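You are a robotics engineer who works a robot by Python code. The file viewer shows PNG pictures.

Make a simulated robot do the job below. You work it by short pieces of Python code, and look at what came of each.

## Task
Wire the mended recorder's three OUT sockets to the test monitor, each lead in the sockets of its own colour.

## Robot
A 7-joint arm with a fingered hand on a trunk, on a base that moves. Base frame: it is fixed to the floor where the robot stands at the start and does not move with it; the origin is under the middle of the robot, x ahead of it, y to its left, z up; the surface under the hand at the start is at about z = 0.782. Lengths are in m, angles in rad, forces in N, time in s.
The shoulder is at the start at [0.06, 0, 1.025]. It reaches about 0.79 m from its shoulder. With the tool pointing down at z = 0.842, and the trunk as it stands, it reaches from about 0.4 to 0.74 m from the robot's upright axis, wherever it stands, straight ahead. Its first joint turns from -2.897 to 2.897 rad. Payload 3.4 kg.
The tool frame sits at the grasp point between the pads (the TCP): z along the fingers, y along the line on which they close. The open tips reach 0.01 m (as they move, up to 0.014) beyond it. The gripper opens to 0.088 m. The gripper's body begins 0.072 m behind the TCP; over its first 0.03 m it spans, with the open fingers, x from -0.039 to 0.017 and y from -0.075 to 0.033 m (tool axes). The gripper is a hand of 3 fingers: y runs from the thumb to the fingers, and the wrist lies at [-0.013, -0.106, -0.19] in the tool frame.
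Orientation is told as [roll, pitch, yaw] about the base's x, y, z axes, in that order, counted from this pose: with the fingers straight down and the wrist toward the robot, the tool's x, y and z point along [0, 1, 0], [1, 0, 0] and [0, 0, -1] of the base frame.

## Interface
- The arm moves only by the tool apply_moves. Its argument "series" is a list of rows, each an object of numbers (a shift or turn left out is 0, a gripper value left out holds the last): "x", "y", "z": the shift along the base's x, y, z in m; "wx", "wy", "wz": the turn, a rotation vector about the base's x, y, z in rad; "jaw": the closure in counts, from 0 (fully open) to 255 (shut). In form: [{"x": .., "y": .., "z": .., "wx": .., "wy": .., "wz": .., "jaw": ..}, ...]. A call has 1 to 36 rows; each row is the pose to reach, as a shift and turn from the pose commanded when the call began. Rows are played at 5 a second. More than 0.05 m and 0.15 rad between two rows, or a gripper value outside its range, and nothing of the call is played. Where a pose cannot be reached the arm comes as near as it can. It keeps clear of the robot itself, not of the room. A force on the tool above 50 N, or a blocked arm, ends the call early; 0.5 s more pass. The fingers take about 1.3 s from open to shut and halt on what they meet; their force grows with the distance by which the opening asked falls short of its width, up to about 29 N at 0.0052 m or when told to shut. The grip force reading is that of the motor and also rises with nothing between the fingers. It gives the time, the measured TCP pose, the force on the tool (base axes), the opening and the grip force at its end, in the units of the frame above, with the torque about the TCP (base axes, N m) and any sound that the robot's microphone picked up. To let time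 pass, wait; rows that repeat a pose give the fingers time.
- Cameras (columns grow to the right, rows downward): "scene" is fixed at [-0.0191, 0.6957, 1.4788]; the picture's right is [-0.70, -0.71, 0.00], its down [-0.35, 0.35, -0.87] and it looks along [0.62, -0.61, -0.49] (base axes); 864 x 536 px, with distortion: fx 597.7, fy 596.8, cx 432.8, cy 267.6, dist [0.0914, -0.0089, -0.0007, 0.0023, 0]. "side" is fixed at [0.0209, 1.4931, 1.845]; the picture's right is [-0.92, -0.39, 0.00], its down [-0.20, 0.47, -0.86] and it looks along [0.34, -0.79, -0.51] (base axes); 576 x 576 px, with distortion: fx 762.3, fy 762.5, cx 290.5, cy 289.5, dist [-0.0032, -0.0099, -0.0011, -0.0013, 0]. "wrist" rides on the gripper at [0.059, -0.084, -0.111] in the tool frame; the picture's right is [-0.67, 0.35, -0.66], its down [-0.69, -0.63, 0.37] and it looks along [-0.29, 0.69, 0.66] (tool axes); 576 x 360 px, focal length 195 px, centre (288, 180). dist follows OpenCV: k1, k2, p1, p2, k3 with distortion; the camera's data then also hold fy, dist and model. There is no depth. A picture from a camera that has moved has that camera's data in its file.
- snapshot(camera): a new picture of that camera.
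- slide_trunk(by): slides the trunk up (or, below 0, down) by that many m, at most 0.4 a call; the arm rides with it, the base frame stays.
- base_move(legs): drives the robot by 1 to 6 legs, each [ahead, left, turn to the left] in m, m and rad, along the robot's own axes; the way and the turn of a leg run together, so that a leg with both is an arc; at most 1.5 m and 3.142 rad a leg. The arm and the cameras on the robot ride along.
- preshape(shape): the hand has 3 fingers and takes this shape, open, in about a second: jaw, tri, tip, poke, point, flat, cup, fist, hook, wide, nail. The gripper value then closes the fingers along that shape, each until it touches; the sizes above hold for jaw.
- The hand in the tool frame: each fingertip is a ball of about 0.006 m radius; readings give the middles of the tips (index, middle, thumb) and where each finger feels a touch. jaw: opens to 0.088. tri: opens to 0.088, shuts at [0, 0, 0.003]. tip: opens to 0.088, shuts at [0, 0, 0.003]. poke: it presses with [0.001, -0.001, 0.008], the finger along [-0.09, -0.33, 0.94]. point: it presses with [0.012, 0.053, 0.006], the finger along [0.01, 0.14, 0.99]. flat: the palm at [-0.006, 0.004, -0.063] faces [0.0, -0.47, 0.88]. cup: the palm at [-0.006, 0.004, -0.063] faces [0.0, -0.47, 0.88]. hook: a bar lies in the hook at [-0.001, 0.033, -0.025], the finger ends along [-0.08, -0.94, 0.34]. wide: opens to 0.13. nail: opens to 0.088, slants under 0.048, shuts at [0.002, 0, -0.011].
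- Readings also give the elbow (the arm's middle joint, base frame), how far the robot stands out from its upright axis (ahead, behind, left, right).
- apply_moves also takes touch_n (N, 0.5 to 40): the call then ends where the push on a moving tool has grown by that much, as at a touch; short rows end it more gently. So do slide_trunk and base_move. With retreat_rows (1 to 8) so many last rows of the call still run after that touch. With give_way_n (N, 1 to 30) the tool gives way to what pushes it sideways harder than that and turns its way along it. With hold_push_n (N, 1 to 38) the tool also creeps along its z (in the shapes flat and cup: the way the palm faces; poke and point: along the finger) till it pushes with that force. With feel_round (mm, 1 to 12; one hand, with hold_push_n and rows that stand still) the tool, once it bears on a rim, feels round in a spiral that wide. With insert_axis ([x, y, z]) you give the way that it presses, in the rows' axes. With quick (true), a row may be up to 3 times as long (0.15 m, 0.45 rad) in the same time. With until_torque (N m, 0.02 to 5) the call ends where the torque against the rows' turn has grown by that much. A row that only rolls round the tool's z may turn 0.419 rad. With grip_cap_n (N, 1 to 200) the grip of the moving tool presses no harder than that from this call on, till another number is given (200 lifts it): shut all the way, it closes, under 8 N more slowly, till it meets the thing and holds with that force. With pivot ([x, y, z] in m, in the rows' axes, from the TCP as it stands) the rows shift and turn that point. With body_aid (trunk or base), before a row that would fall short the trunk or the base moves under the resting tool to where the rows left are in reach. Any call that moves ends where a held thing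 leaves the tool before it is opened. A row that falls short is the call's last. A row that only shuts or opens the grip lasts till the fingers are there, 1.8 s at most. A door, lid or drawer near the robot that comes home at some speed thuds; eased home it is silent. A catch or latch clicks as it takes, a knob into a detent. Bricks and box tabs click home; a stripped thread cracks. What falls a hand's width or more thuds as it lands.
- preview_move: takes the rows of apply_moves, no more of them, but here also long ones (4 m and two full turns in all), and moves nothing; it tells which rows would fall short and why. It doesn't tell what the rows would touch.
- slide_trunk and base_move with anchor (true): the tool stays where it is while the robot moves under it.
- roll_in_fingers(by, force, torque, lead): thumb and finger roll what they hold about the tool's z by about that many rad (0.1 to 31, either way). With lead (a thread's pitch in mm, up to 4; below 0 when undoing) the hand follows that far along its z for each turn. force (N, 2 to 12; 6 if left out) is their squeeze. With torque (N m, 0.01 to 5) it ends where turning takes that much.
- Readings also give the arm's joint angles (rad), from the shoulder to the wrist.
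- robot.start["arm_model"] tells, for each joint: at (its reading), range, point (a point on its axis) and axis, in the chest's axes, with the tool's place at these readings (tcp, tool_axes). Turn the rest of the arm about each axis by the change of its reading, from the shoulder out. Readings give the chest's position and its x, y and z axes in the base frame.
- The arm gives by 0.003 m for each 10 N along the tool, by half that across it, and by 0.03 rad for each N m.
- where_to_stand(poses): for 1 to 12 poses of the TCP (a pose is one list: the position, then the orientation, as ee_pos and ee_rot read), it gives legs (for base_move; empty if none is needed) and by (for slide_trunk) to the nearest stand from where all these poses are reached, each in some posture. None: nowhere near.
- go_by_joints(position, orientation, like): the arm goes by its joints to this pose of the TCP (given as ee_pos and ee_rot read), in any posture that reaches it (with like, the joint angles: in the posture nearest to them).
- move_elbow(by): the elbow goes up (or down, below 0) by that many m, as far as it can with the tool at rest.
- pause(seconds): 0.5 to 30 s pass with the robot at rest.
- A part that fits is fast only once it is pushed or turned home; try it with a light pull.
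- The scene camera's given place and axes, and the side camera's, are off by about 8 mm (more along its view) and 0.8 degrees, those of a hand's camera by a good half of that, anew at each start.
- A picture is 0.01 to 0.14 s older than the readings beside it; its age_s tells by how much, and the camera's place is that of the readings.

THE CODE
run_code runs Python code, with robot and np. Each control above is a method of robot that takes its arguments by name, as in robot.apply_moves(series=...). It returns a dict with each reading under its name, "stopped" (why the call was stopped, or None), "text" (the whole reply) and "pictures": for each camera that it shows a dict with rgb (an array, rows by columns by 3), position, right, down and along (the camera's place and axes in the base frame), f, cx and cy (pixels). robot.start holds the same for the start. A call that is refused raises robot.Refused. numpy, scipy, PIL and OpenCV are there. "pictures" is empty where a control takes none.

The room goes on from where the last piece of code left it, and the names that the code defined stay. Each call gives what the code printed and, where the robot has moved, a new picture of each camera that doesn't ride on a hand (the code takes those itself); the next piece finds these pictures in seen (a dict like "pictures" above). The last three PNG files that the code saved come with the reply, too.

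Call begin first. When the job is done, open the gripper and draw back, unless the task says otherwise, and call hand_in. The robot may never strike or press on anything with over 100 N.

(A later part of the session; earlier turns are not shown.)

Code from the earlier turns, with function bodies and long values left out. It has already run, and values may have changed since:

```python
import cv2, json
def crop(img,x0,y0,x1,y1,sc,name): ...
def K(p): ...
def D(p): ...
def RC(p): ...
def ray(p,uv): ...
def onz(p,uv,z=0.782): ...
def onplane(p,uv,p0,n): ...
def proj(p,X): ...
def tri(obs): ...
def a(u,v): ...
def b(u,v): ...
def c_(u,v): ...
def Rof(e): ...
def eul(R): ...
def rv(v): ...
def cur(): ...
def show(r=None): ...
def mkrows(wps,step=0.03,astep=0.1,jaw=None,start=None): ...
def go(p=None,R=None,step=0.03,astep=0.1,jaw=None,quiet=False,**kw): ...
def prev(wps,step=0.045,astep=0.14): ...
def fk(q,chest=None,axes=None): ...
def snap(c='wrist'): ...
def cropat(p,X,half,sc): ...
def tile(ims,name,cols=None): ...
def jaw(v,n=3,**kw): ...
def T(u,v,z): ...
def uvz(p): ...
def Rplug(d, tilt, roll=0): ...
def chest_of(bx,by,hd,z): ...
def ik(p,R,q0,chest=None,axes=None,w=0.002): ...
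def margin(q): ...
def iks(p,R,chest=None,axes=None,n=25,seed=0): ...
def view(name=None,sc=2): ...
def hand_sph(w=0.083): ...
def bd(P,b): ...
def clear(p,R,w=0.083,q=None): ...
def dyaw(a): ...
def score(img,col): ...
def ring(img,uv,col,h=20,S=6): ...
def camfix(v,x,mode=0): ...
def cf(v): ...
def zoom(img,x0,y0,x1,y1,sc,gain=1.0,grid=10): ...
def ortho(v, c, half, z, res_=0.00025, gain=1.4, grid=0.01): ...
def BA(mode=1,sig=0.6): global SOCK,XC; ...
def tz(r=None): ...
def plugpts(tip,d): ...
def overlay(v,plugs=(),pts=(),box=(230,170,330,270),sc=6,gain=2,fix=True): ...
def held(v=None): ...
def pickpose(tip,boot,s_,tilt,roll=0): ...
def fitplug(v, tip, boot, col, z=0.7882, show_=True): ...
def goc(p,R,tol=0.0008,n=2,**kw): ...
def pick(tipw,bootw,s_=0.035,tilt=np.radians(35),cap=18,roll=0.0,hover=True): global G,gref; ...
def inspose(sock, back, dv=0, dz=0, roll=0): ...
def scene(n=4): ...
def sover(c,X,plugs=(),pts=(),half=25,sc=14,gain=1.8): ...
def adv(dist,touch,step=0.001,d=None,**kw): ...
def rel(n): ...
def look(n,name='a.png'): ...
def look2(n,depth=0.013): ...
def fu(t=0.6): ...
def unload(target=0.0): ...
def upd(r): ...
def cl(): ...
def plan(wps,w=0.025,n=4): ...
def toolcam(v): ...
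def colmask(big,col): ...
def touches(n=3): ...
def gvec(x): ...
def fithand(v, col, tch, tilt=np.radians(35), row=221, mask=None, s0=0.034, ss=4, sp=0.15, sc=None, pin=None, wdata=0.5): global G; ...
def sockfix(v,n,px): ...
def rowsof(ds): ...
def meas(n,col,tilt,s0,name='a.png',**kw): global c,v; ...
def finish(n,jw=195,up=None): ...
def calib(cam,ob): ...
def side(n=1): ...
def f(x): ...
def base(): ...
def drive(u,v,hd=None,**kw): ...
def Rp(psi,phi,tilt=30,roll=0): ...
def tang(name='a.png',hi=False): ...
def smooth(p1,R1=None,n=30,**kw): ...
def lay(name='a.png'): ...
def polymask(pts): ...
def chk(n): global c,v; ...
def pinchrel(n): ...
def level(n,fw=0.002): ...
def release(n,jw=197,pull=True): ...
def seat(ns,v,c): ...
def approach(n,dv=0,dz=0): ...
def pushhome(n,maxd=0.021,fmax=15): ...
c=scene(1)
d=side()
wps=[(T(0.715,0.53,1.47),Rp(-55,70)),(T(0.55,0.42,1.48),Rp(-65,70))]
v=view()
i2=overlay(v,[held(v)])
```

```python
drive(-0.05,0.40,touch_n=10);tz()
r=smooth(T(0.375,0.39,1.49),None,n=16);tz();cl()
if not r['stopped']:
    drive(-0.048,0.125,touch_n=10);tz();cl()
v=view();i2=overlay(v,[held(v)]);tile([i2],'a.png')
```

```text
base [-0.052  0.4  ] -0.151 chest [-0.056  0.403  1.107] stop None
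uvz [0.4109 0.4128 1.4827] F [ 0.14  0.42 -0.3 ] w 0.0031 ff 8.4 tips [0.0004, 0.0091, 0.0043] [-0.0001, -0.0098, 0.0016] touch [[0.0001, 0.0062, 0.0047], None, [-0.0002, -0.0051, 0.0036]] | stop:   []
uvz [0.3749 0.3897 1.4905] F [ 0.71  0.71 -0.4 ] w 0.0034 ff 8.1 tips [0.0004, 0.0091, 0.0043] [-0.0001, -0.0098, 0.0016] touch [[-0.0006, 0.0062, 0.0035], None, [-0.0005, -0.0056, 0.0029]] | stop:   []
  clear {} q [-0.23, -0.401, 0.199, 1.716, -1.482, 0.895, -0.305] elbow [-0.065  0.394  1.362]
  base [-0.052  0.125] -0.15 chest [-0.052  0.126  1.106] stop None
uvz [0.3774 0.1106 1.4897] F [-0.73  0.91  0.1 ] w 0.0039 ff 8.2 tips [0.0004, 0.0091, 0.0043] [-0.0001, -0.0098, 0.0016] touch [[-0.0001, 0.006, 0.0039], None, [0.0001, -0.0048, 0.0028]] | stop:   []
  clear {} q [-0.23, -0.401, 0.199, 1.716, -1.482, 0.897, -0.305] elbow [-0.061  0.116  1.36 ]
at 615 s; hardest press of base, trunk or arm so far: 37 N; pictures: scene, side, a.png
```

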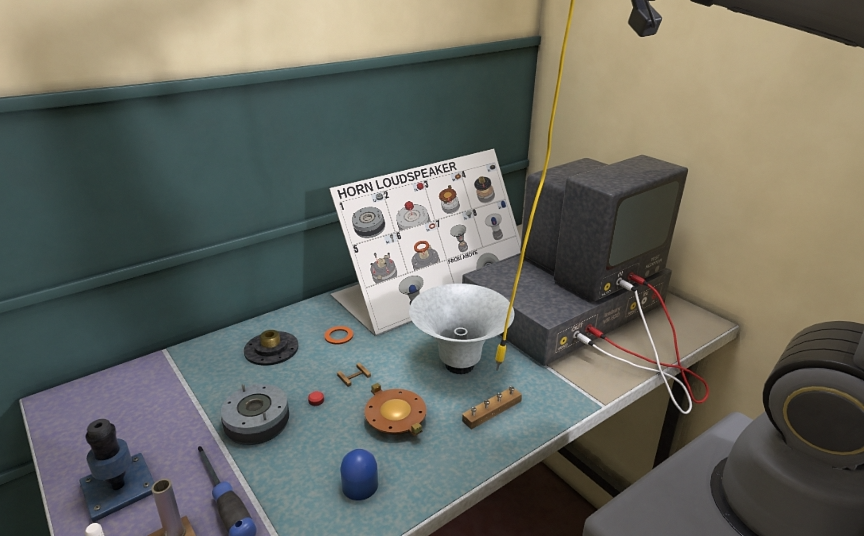

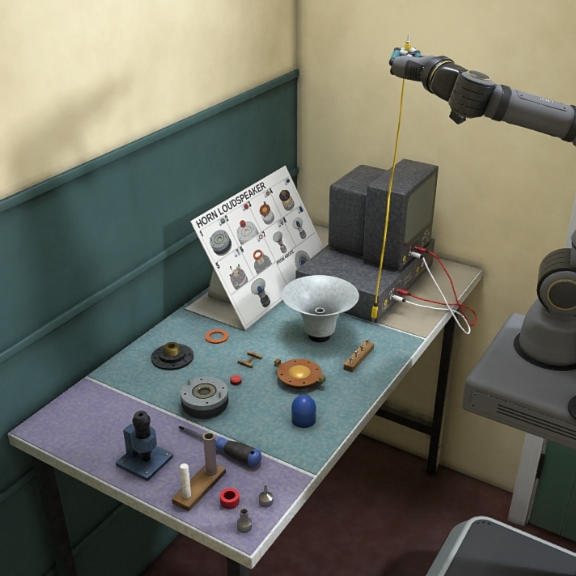

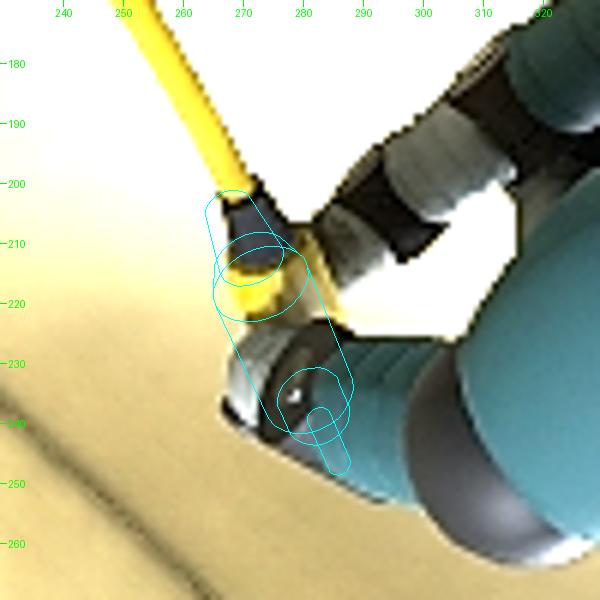

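```python
r=smooth(T(0.385,0.015,1.49),None,n=23);tz();cl()
upd(robot.pause(seconds=10))
r=upd(robot.slide_trunk(by=-0.08,touch_n=6));tz();base()
drive(-0.15,0.122,anchor=True);tz();cl()
upd(robot.pause(seconds=15))
c,d=lay()
```

```text
uvz [0.3851 0.014  1.4902] F [ 0.03 -0.2  -0.7 ] w 0.0047 ff 8.1 tips [0.0003, 0.0085, 0.0038] [0.0014, -0.0109, 0.0037] touch [[0.0016, 0.0045, 0.0046], None, [0.0011, -0.0058, 0.0031]] | stop:   []
  clear {} q [-0.178, -0.469, -0.051, 1.773, -1.464, 0.602, -0.361] elbow [-0.076  0.111  1.353]
uvz [0.3844 0.014  1.4104] F [-0.45  0.34  0.3 ] w 0.0041 ff 7.7 tips [0.0007, 0.0091, 0.0037] [0.0004, -0.0104, 0.002] touch [[0.0016, 0.005, 0.0036], None, [0.0012, -0.0057, 0.0027]] | stop:   []
  base [-0.052  0.125] -0.15 chest [-0.052  0.126  1.029] stop None
  base [-0.153  0.122] -0.151 chest [-0.152  0.122  1.028] stop None
uvz [0.3843 0.0162 1.4102] F [-0.45 -0.37  0.2 ] w 0.0041 ff 8.0 tips [0.0007, 0.0091, 0.0037] [0.0004, -0.0104, 0.002] touch [[0.0009, 0.0054, 0.0044], None, [0.0013, -0.0057, 0.0036]] | stop:   []
  clear {} q [-0.159, -0.112, -0.072, 1.477, -1.525, 0.559, -0.26] elbow [-0.085  0.12   1.293]
at 657 s; hardest press of base, trunk or arm so far: 37 N; pictures: scene, side, a.png
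```

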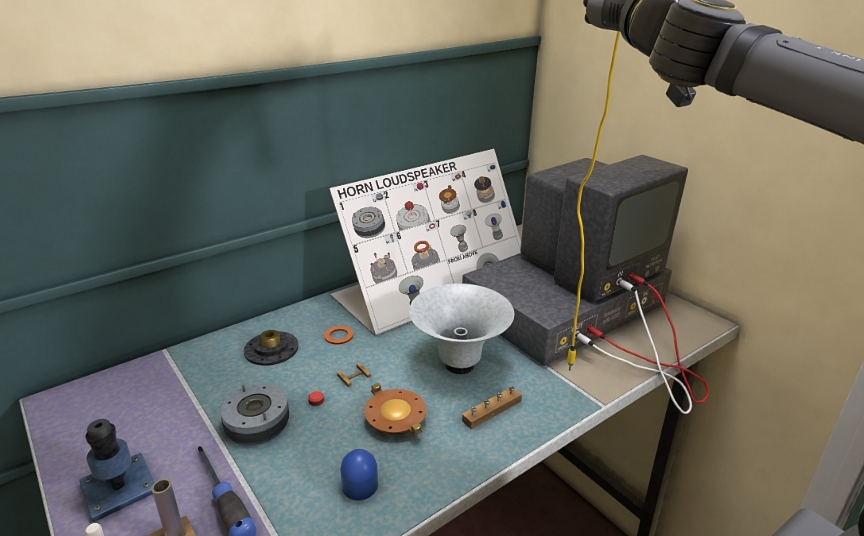

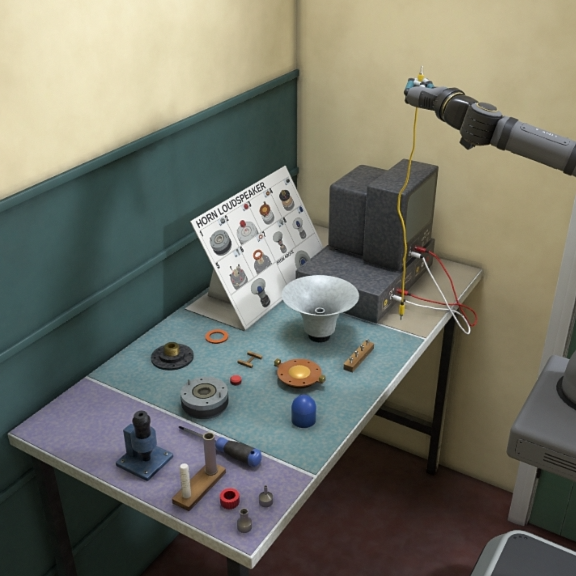

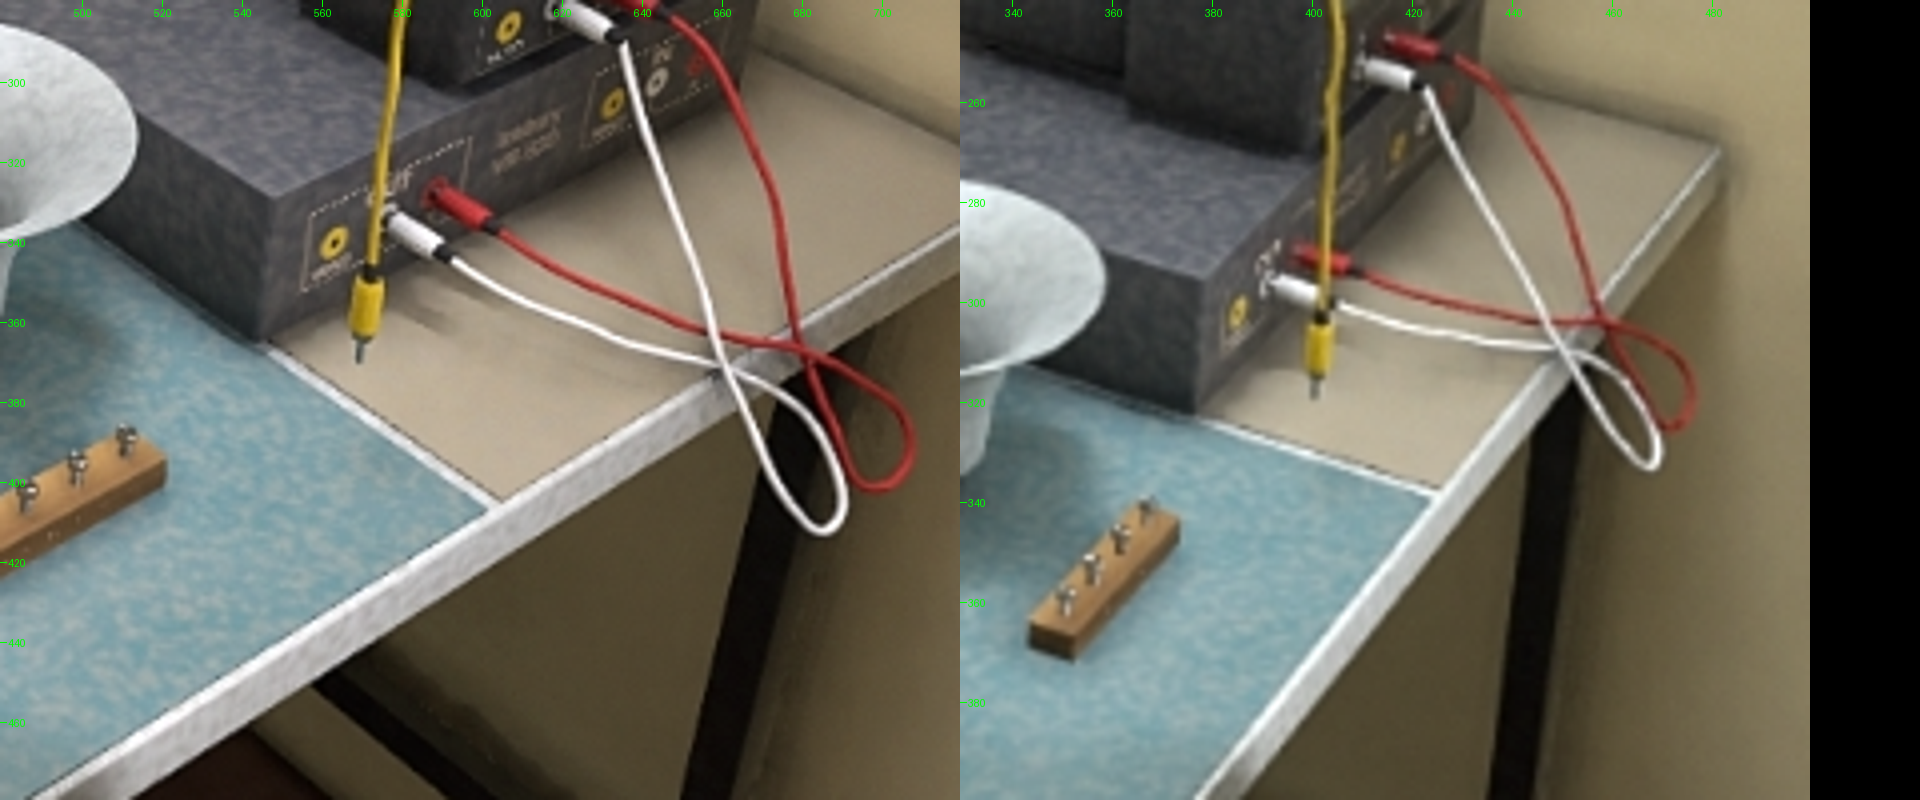

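```python
X,res=tri([(c,np.array((569.5,369.5))),(d,np.array((400.5,319)))]);print(uvz(X),res,uvz(cur()[0]))
def ytip(cam,box):
    x0,y0,x1,y1=box;im=cam['rgb'][y0:y1,x0:x1].astype(float)
    sc=((im[...,0]+im[...,1])/2-im[...,2])/(im.sum(-1)/3+15);m=(sc>0.6)&(im[...,1]>0.7*im[...,0])&(im[...,0]>100)
    m=cv2.erode(m.astype(np.uint8),np.ones((3,3),np.uint8))>0
    ys,xs=np.nonzero(m)
    if len(ys)==0: return None
    k=ys>ys.max()-10
    return np.array([xs[k].mean()+x0,ys[k].mean()+y0])
for i in range(6):
    upd(robot.pause(seconds=0.5));c=scene(1);d=side()
    a=ytip(c,(530,346,620,400));b=ytip(d,(388,295,430,340))
    if a is not None and b is not None: print(a.round(1),b.round(1),uvz(tri([(c,a),(d,b)])[0]))
```

```text
[0.3746 0.0258 0.8424] [array([-0. , -0.3]), array([0. , 0.1])] [0.3841 0.0163 1.4101]
[571.2 357. ] [401.4 309.1] [0.373  0.0284 0.8718]
[571.2 357. ] [401.4 309.1] [0.373  0.0284 0.8718]
[571.2 357. ] [401.4 309.1] [0.373  0.0284 0.8718]
[571.2 357. ] [401.4 309.1] [0.373  0.0284 0.8718]
[571.2 357. ] [401.4 309.1] [0.373  0.0284 0.8718]
[571.2 357. ] [401.4 309.1] [0.373  0.0284 0.8718]
at 660 s; hardest press of base, trunk or arm so far: 37 N; pictures: scene, side
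```

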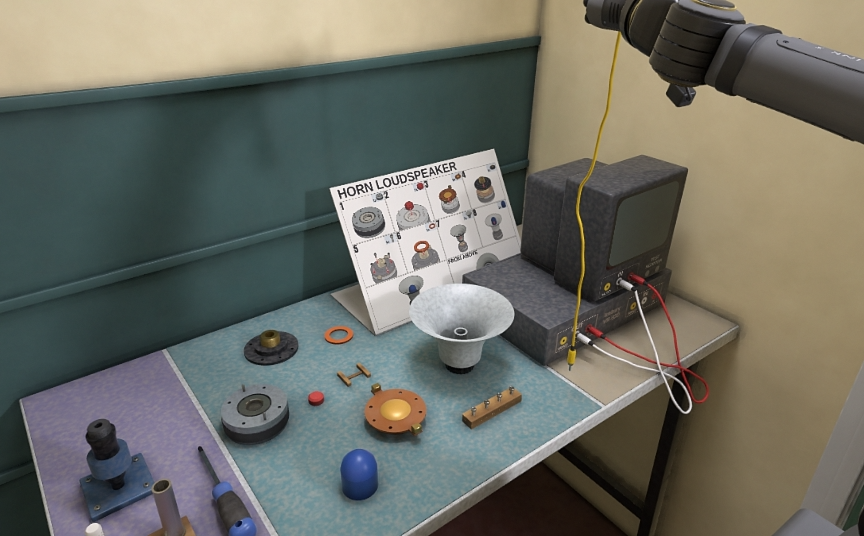

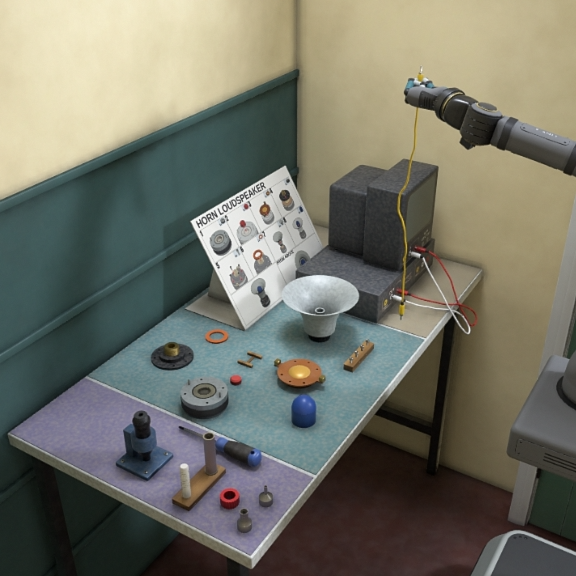

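```python
r=smooth(T(0.408,-0.008,1.367),Rp(-72,70),n=30);tz()
upd(robot.pause(seconds=3))
r=smooth(T(0.408,-0.008,1.346),None,n=12);tz()
c,d=lay('b.png')
r=smooth(T(0.378,0.035,1.337),None,n=16);tz()
r=smooth(T(0.355,0.065,1.282),None,n=20);tz();cl()
c,d=lay()
```

```text
uvz [ 0.4062 -0.0084  1.3677] F [-0.2  -0.74 -0.2 ] w 0.0045 ff 8.1 tips [0.0007, 0.0091, 0.0037] [0.0006, -0.0097, 0.0018] touch [[0.0006, 0.0062, 0.0051], None, [0.0014, -0.0059, 0.0028]] | stop:   []
uvz [ 0.41   -0.0074  1.3446] F [-0.66  0.41  0.2 ] w 0.0045 ff 8.6 tips [0.0007, 0.0091, 0.0037] [0.0005, -0.0103, 0.0028] touch [[0.0014, 0.0064, 0.0043], None, [-0.0003, -0.0053, 0.0026]] | stop:   []
uvz [0.3774 0.0346 1.3375] F [ 0.2   0.74 -0.2 ] w 0.0056 ff 8.1 tips [0.0007, 0.0091, 0.0037] [0.0002, -0.0104, 0.0021] touch [[0.0011, 0.0055, 0.0037], None, [0.0008, -0.0056, 0.0029]] | stop:   []
uvz [0.3555 0.0633 1.2827] F [-0.55  1.03 -0.2 ] w 0.0019 ff 7.5 tips [0.0006, 0.0076, 0.0045] [-0.0001, -0.0098, 0.0035] touch [[0.0001, 0.005, 0.0044], None, [-0.0003, -0.0052, 0.0037]] | stop:   []
  clear {} q [-0.232, -0.164, 0.068, 1.937, -1.89, 0.951, 0.255] elbow [-0.099  0.123  1.291]
at 680 s; hardest press of base, trunk or arm so far: 37 N; pictures: scene, side, b.png, a.png
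```

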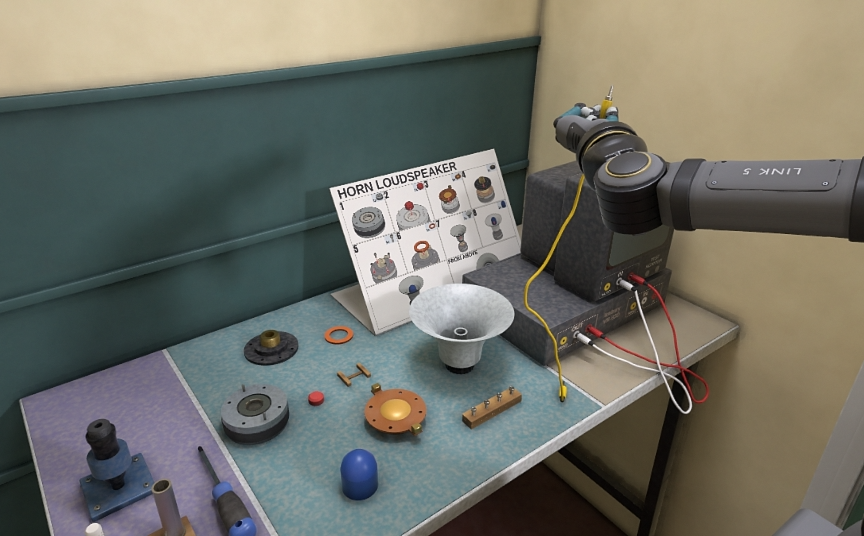

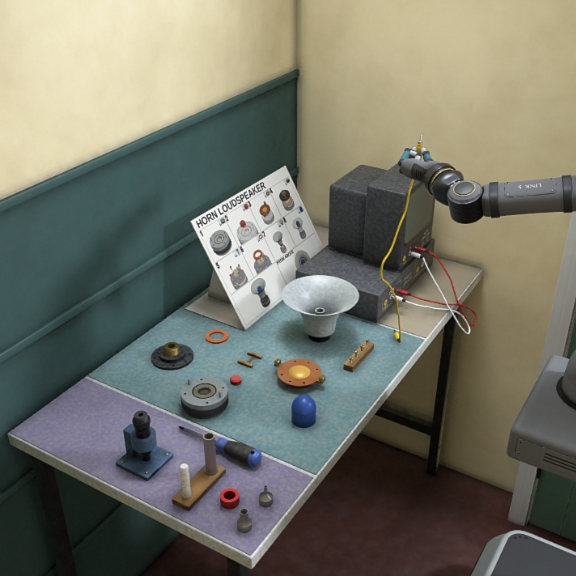

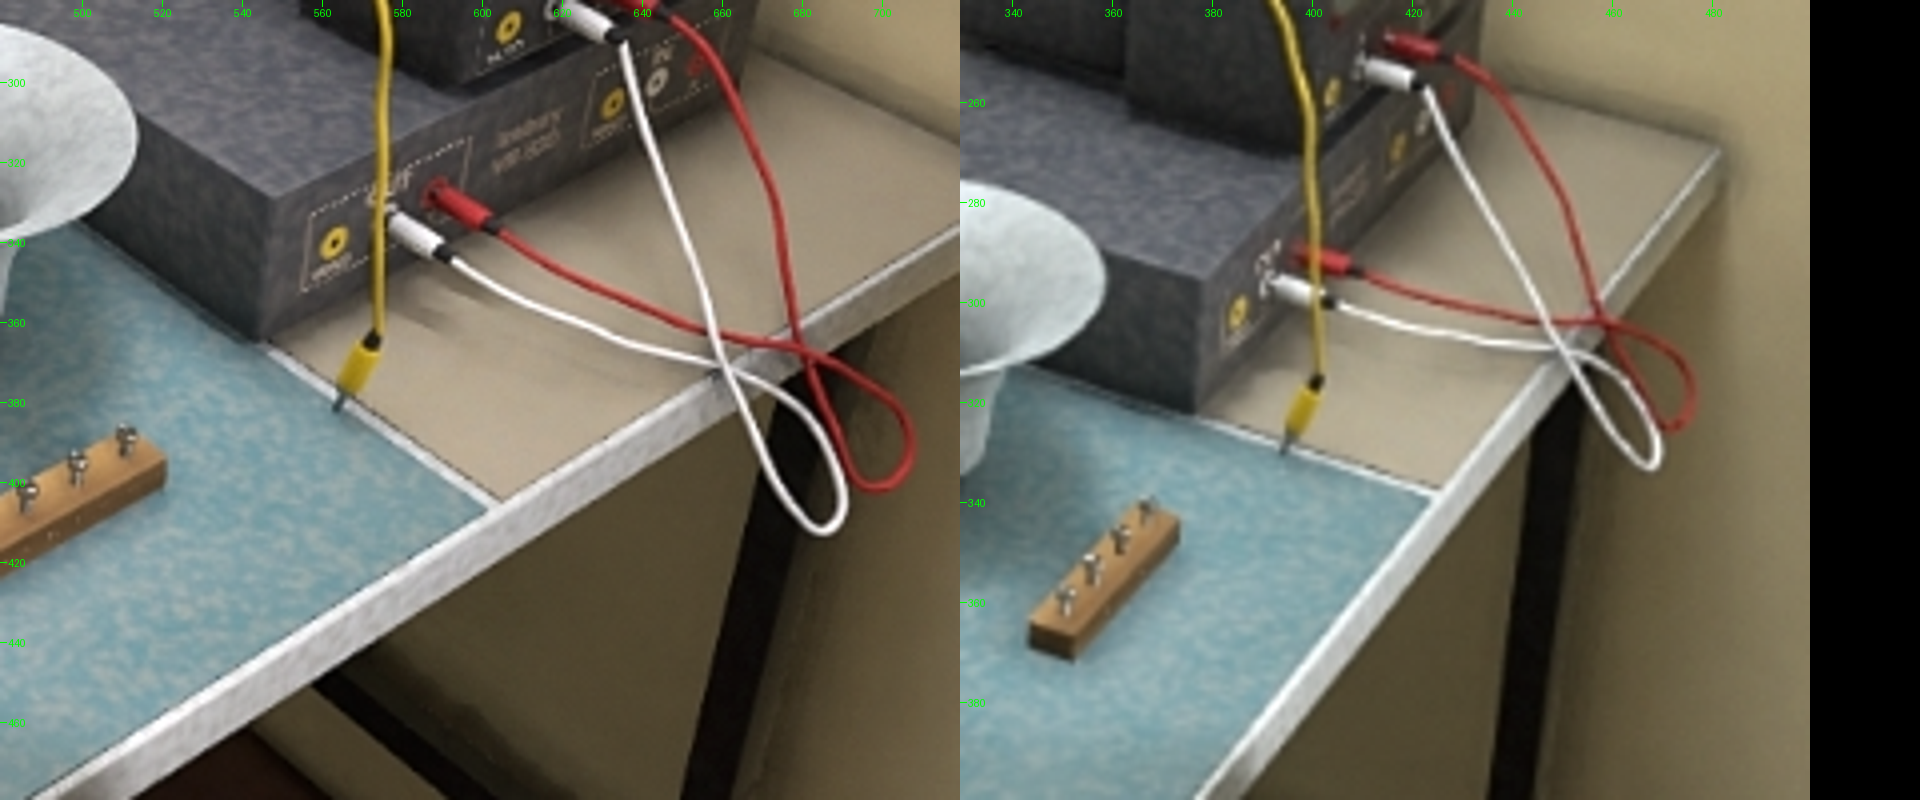

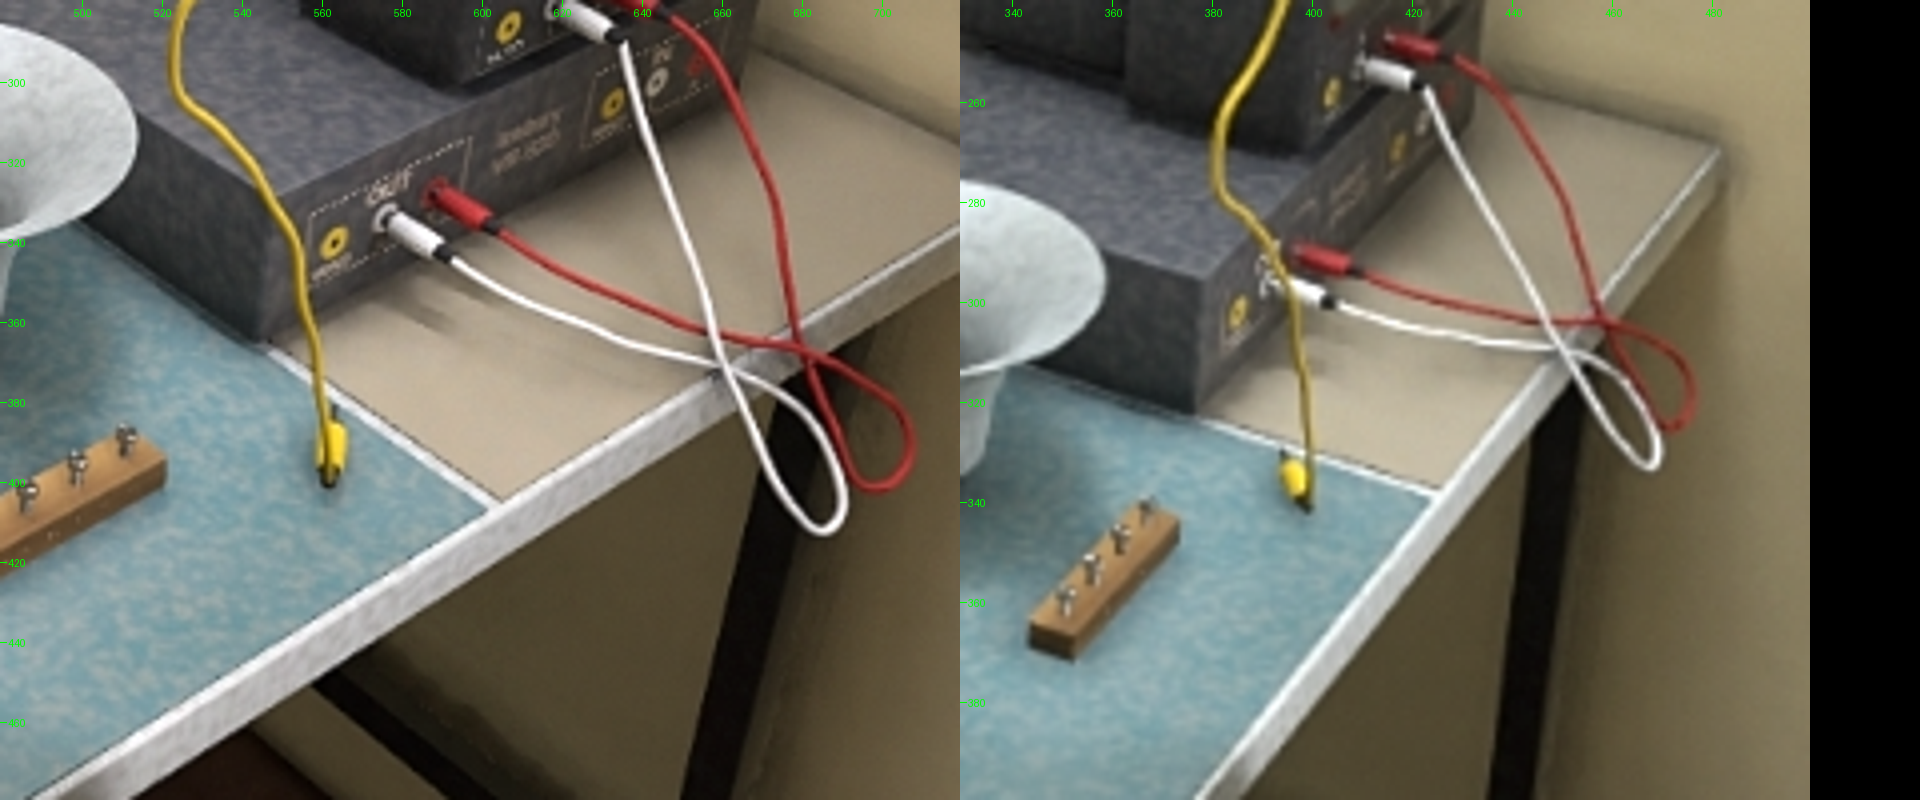

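```python
for a,b in (((562.5,381),(394,330)),((561.5,400.5),(399,341)),((523,298),(381,274))):
    X,res=tri([(c,np.array(a)),(d,np.array(b))]);print(uvz(X),res)
r=smooth(T(0.295,0.15,1.247),Rp(-80,68),n=26);tz();cl()
c,d=lay('b.png')
r=smooth(T(0.28,0.16,1.167),Rp(-80,62),n=22);tz();cl()
c,d=lay()
```

```text
[0.3951 0.0127 0.7962] [array([0.1, 0.3]), array([-0.1, -0.3])]
[0.3634 0.0507 0.7964] [array([-0.1, -0.4]), array([0. , 0.2])]
[0.3775 0.1502 1.029 ] [array([ 0.1, -0.7]), array([0. , 0.4])]
uvz [0.2949 0.1511 1.2468] F [-0.57 -0.28  0.  ] w 0.0039 ff 8.2 tips [0.0006, 0.0076, 0.0045] [-0.0006, -0.0099, 0.0019] touch [[-0.0001, 0.0048, 0.0048], None, [-0.0011, -0.0059, 0.0023]] | stop:   []
  clear {} q [-0.375, -0.096, 0.284, 1.958, -1.705, 1.422, 0.23] elbow [-0.087  0.133  1.292]
uvz [0.2807 0.1608 1.1659] F [-0.   -0.71 -0.7 ] w 0.0041 ff 7.7 tips [0.0006, 0.0076, 0.0045] [0.0009, -0.0099, 0.0028] touch [[0.0005, 0.0048, 0.0034], None, [0.0004, -0.0056, 0.0029]] | stop:   []
  clear {} q [-0.405, -0.035, 0.319, 2.093, -1.625, 1.492, 0.476] elbow [-0.074  0.14   1.287]
at 691 s; hardest press of base, trunk or arm so far: 37 N; pictures: scene, side, b.png, a.png
```

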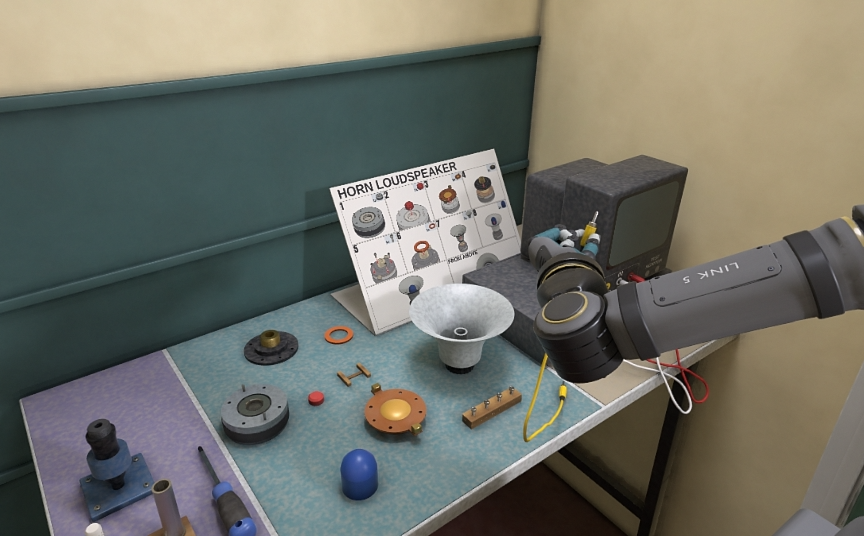

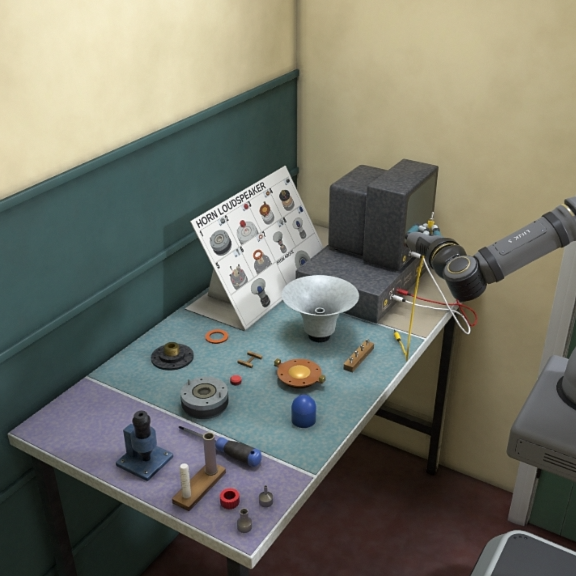

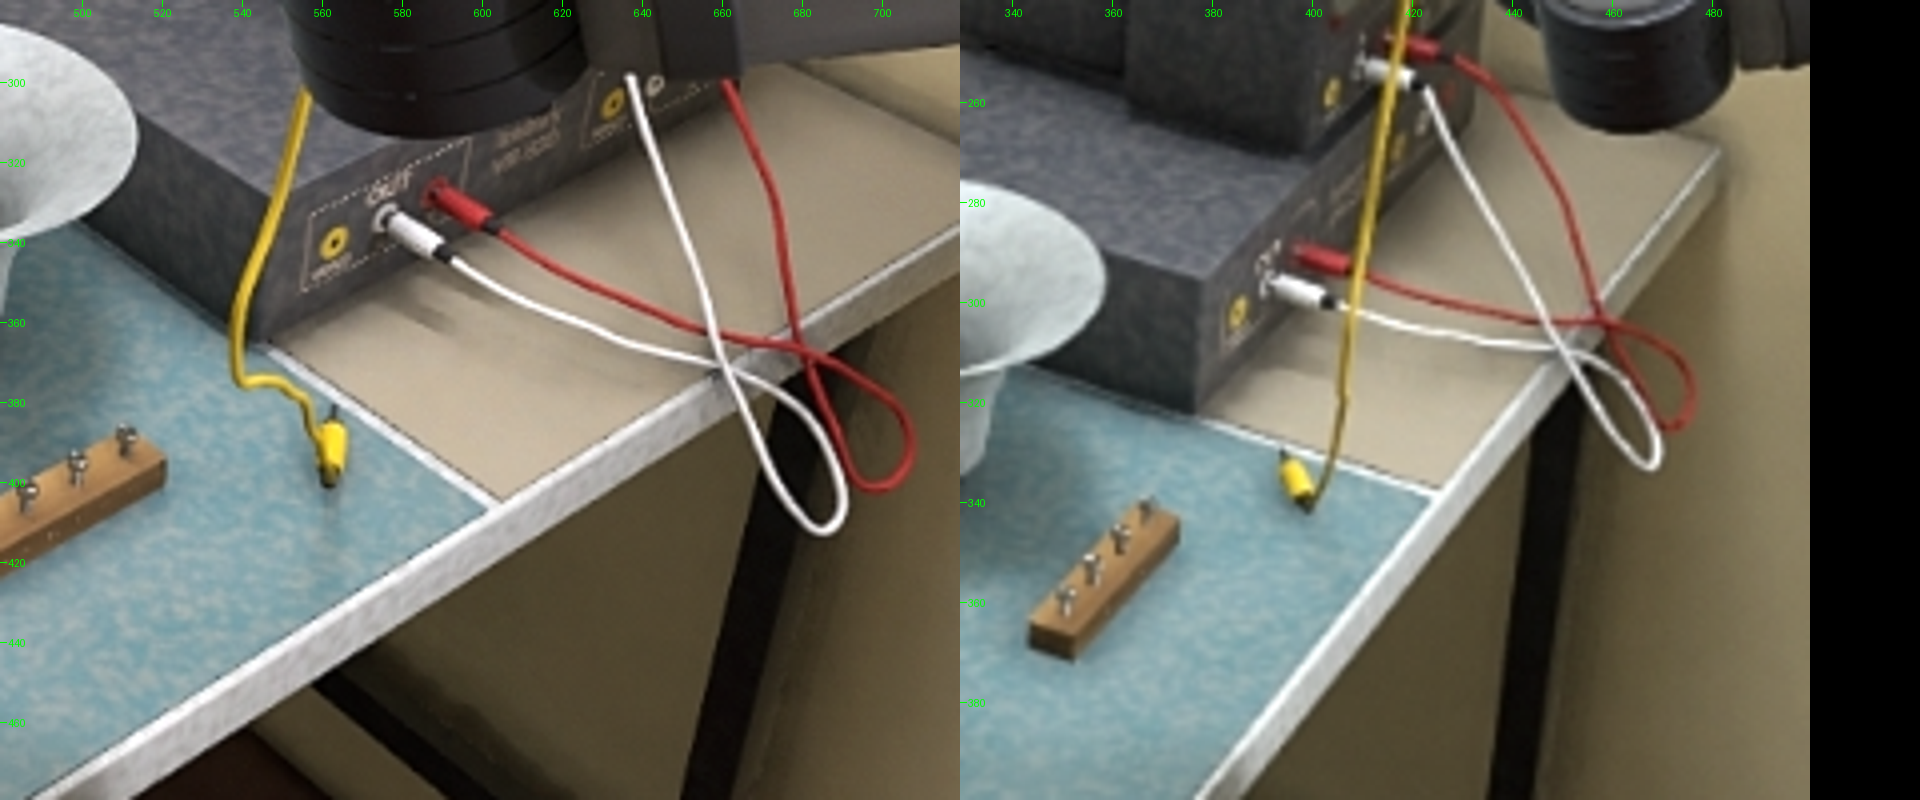

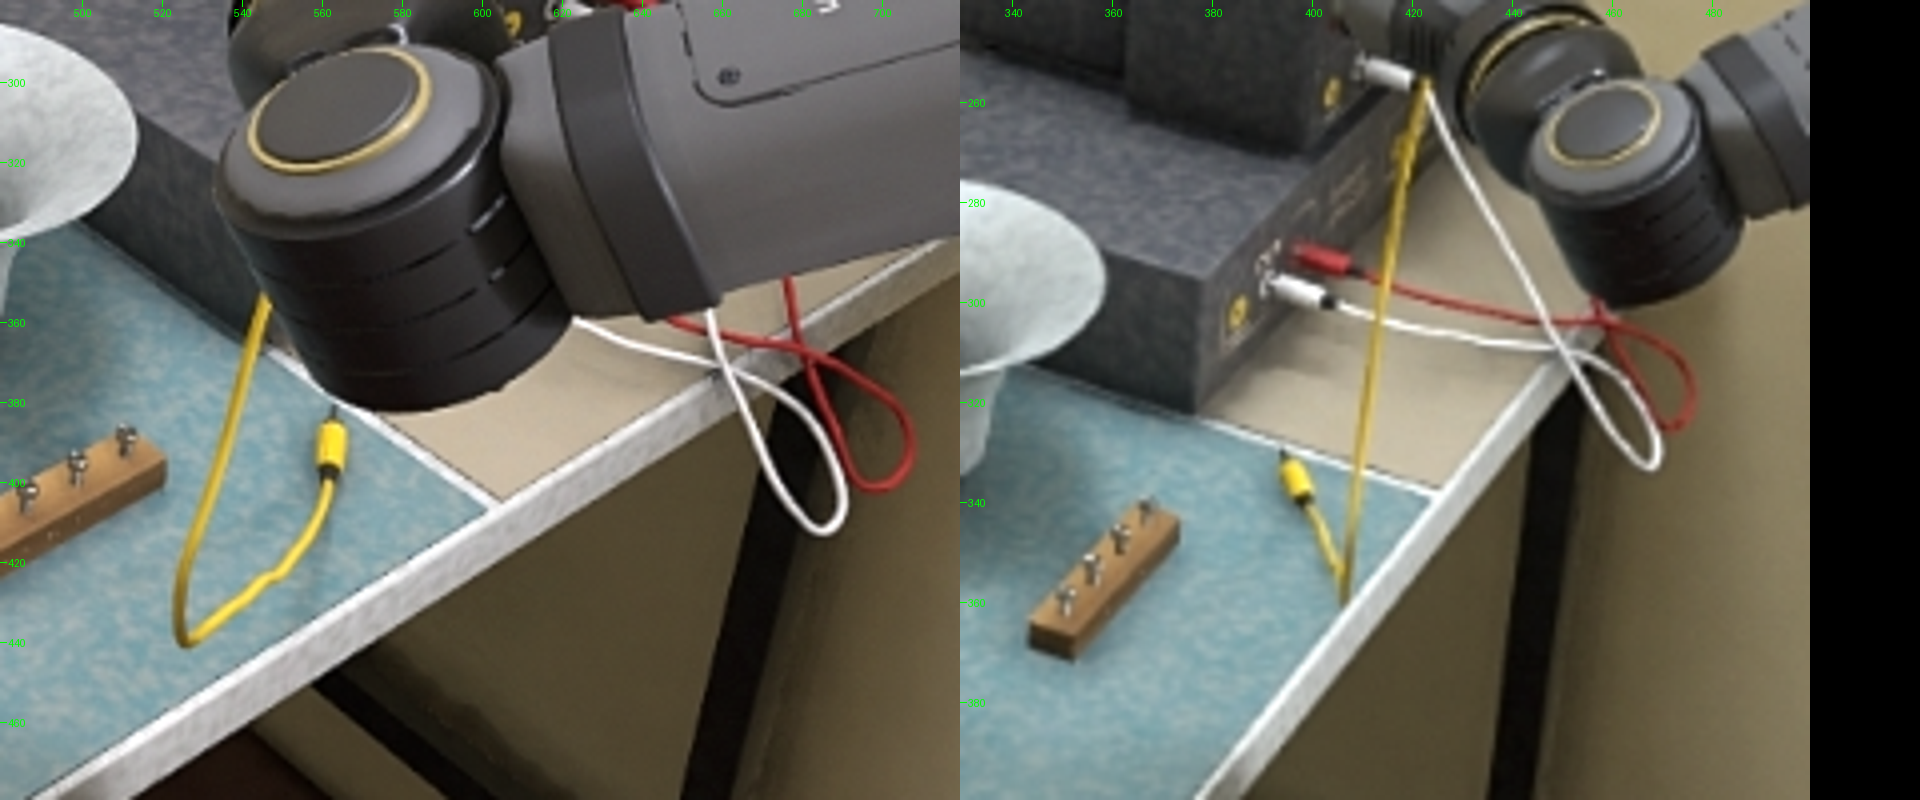

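```python
X,res=tri([(c,np.array((526,440))),(d,np.array((406.5,360)))]);print(uvz(X),res)
r=smooth(T(0.312,0.13,1.10),Rp(-77,56),n=20);tz();cl()
c,d=lay('b.png')
r=smooth(T(0.325,0.085,1.03),Rp(-72,44),n=22);tz();cl()
c,d=lay()
```

```text
[0.2649 0.2433 0.9013] [array([ 0. , -0.1]), array([-0., -0.])]
uvz [0.3117 0.1296 1.1008] F [ 0.99 -0.57  0.4 ] w 0.006 ff 8.2 tips [0.001, 0.0092, 0.0041] [0.0004, -0.0094, 0.0015] touch [[0.0011, 0.0051, 0.0043], None, [0.0012, -0.0061, 0.002]] | stop:   []
  clear {} q [-0.333, 0.019, 0.25, 2.206, -1.717, 1.3, 0.703] elbow [-0.059  0.146  1.288]
uvz [0.325  0.084  1.0286] F [ 0.15 -1.09 -0.4 ] w 0.0043 ff 8.3 tips [0.0013, 0.0087, 0.0033] [0.001, -0.0101, 0.0023] touch [[0.0008, 0.0055, 0.0044], None, [0.0008, -0.0052, 0.0036]] | stop:   []
  clear {} q [-0.229, 0.003, 0.148, 2.353, -1.868, 0.988, 0.977] elbow [-0.058  0.137  1.29 ]
at 701 s; hardest press of base, trunk or arm so far: 37 N; pictures: scene, side, b.png, a.png
```

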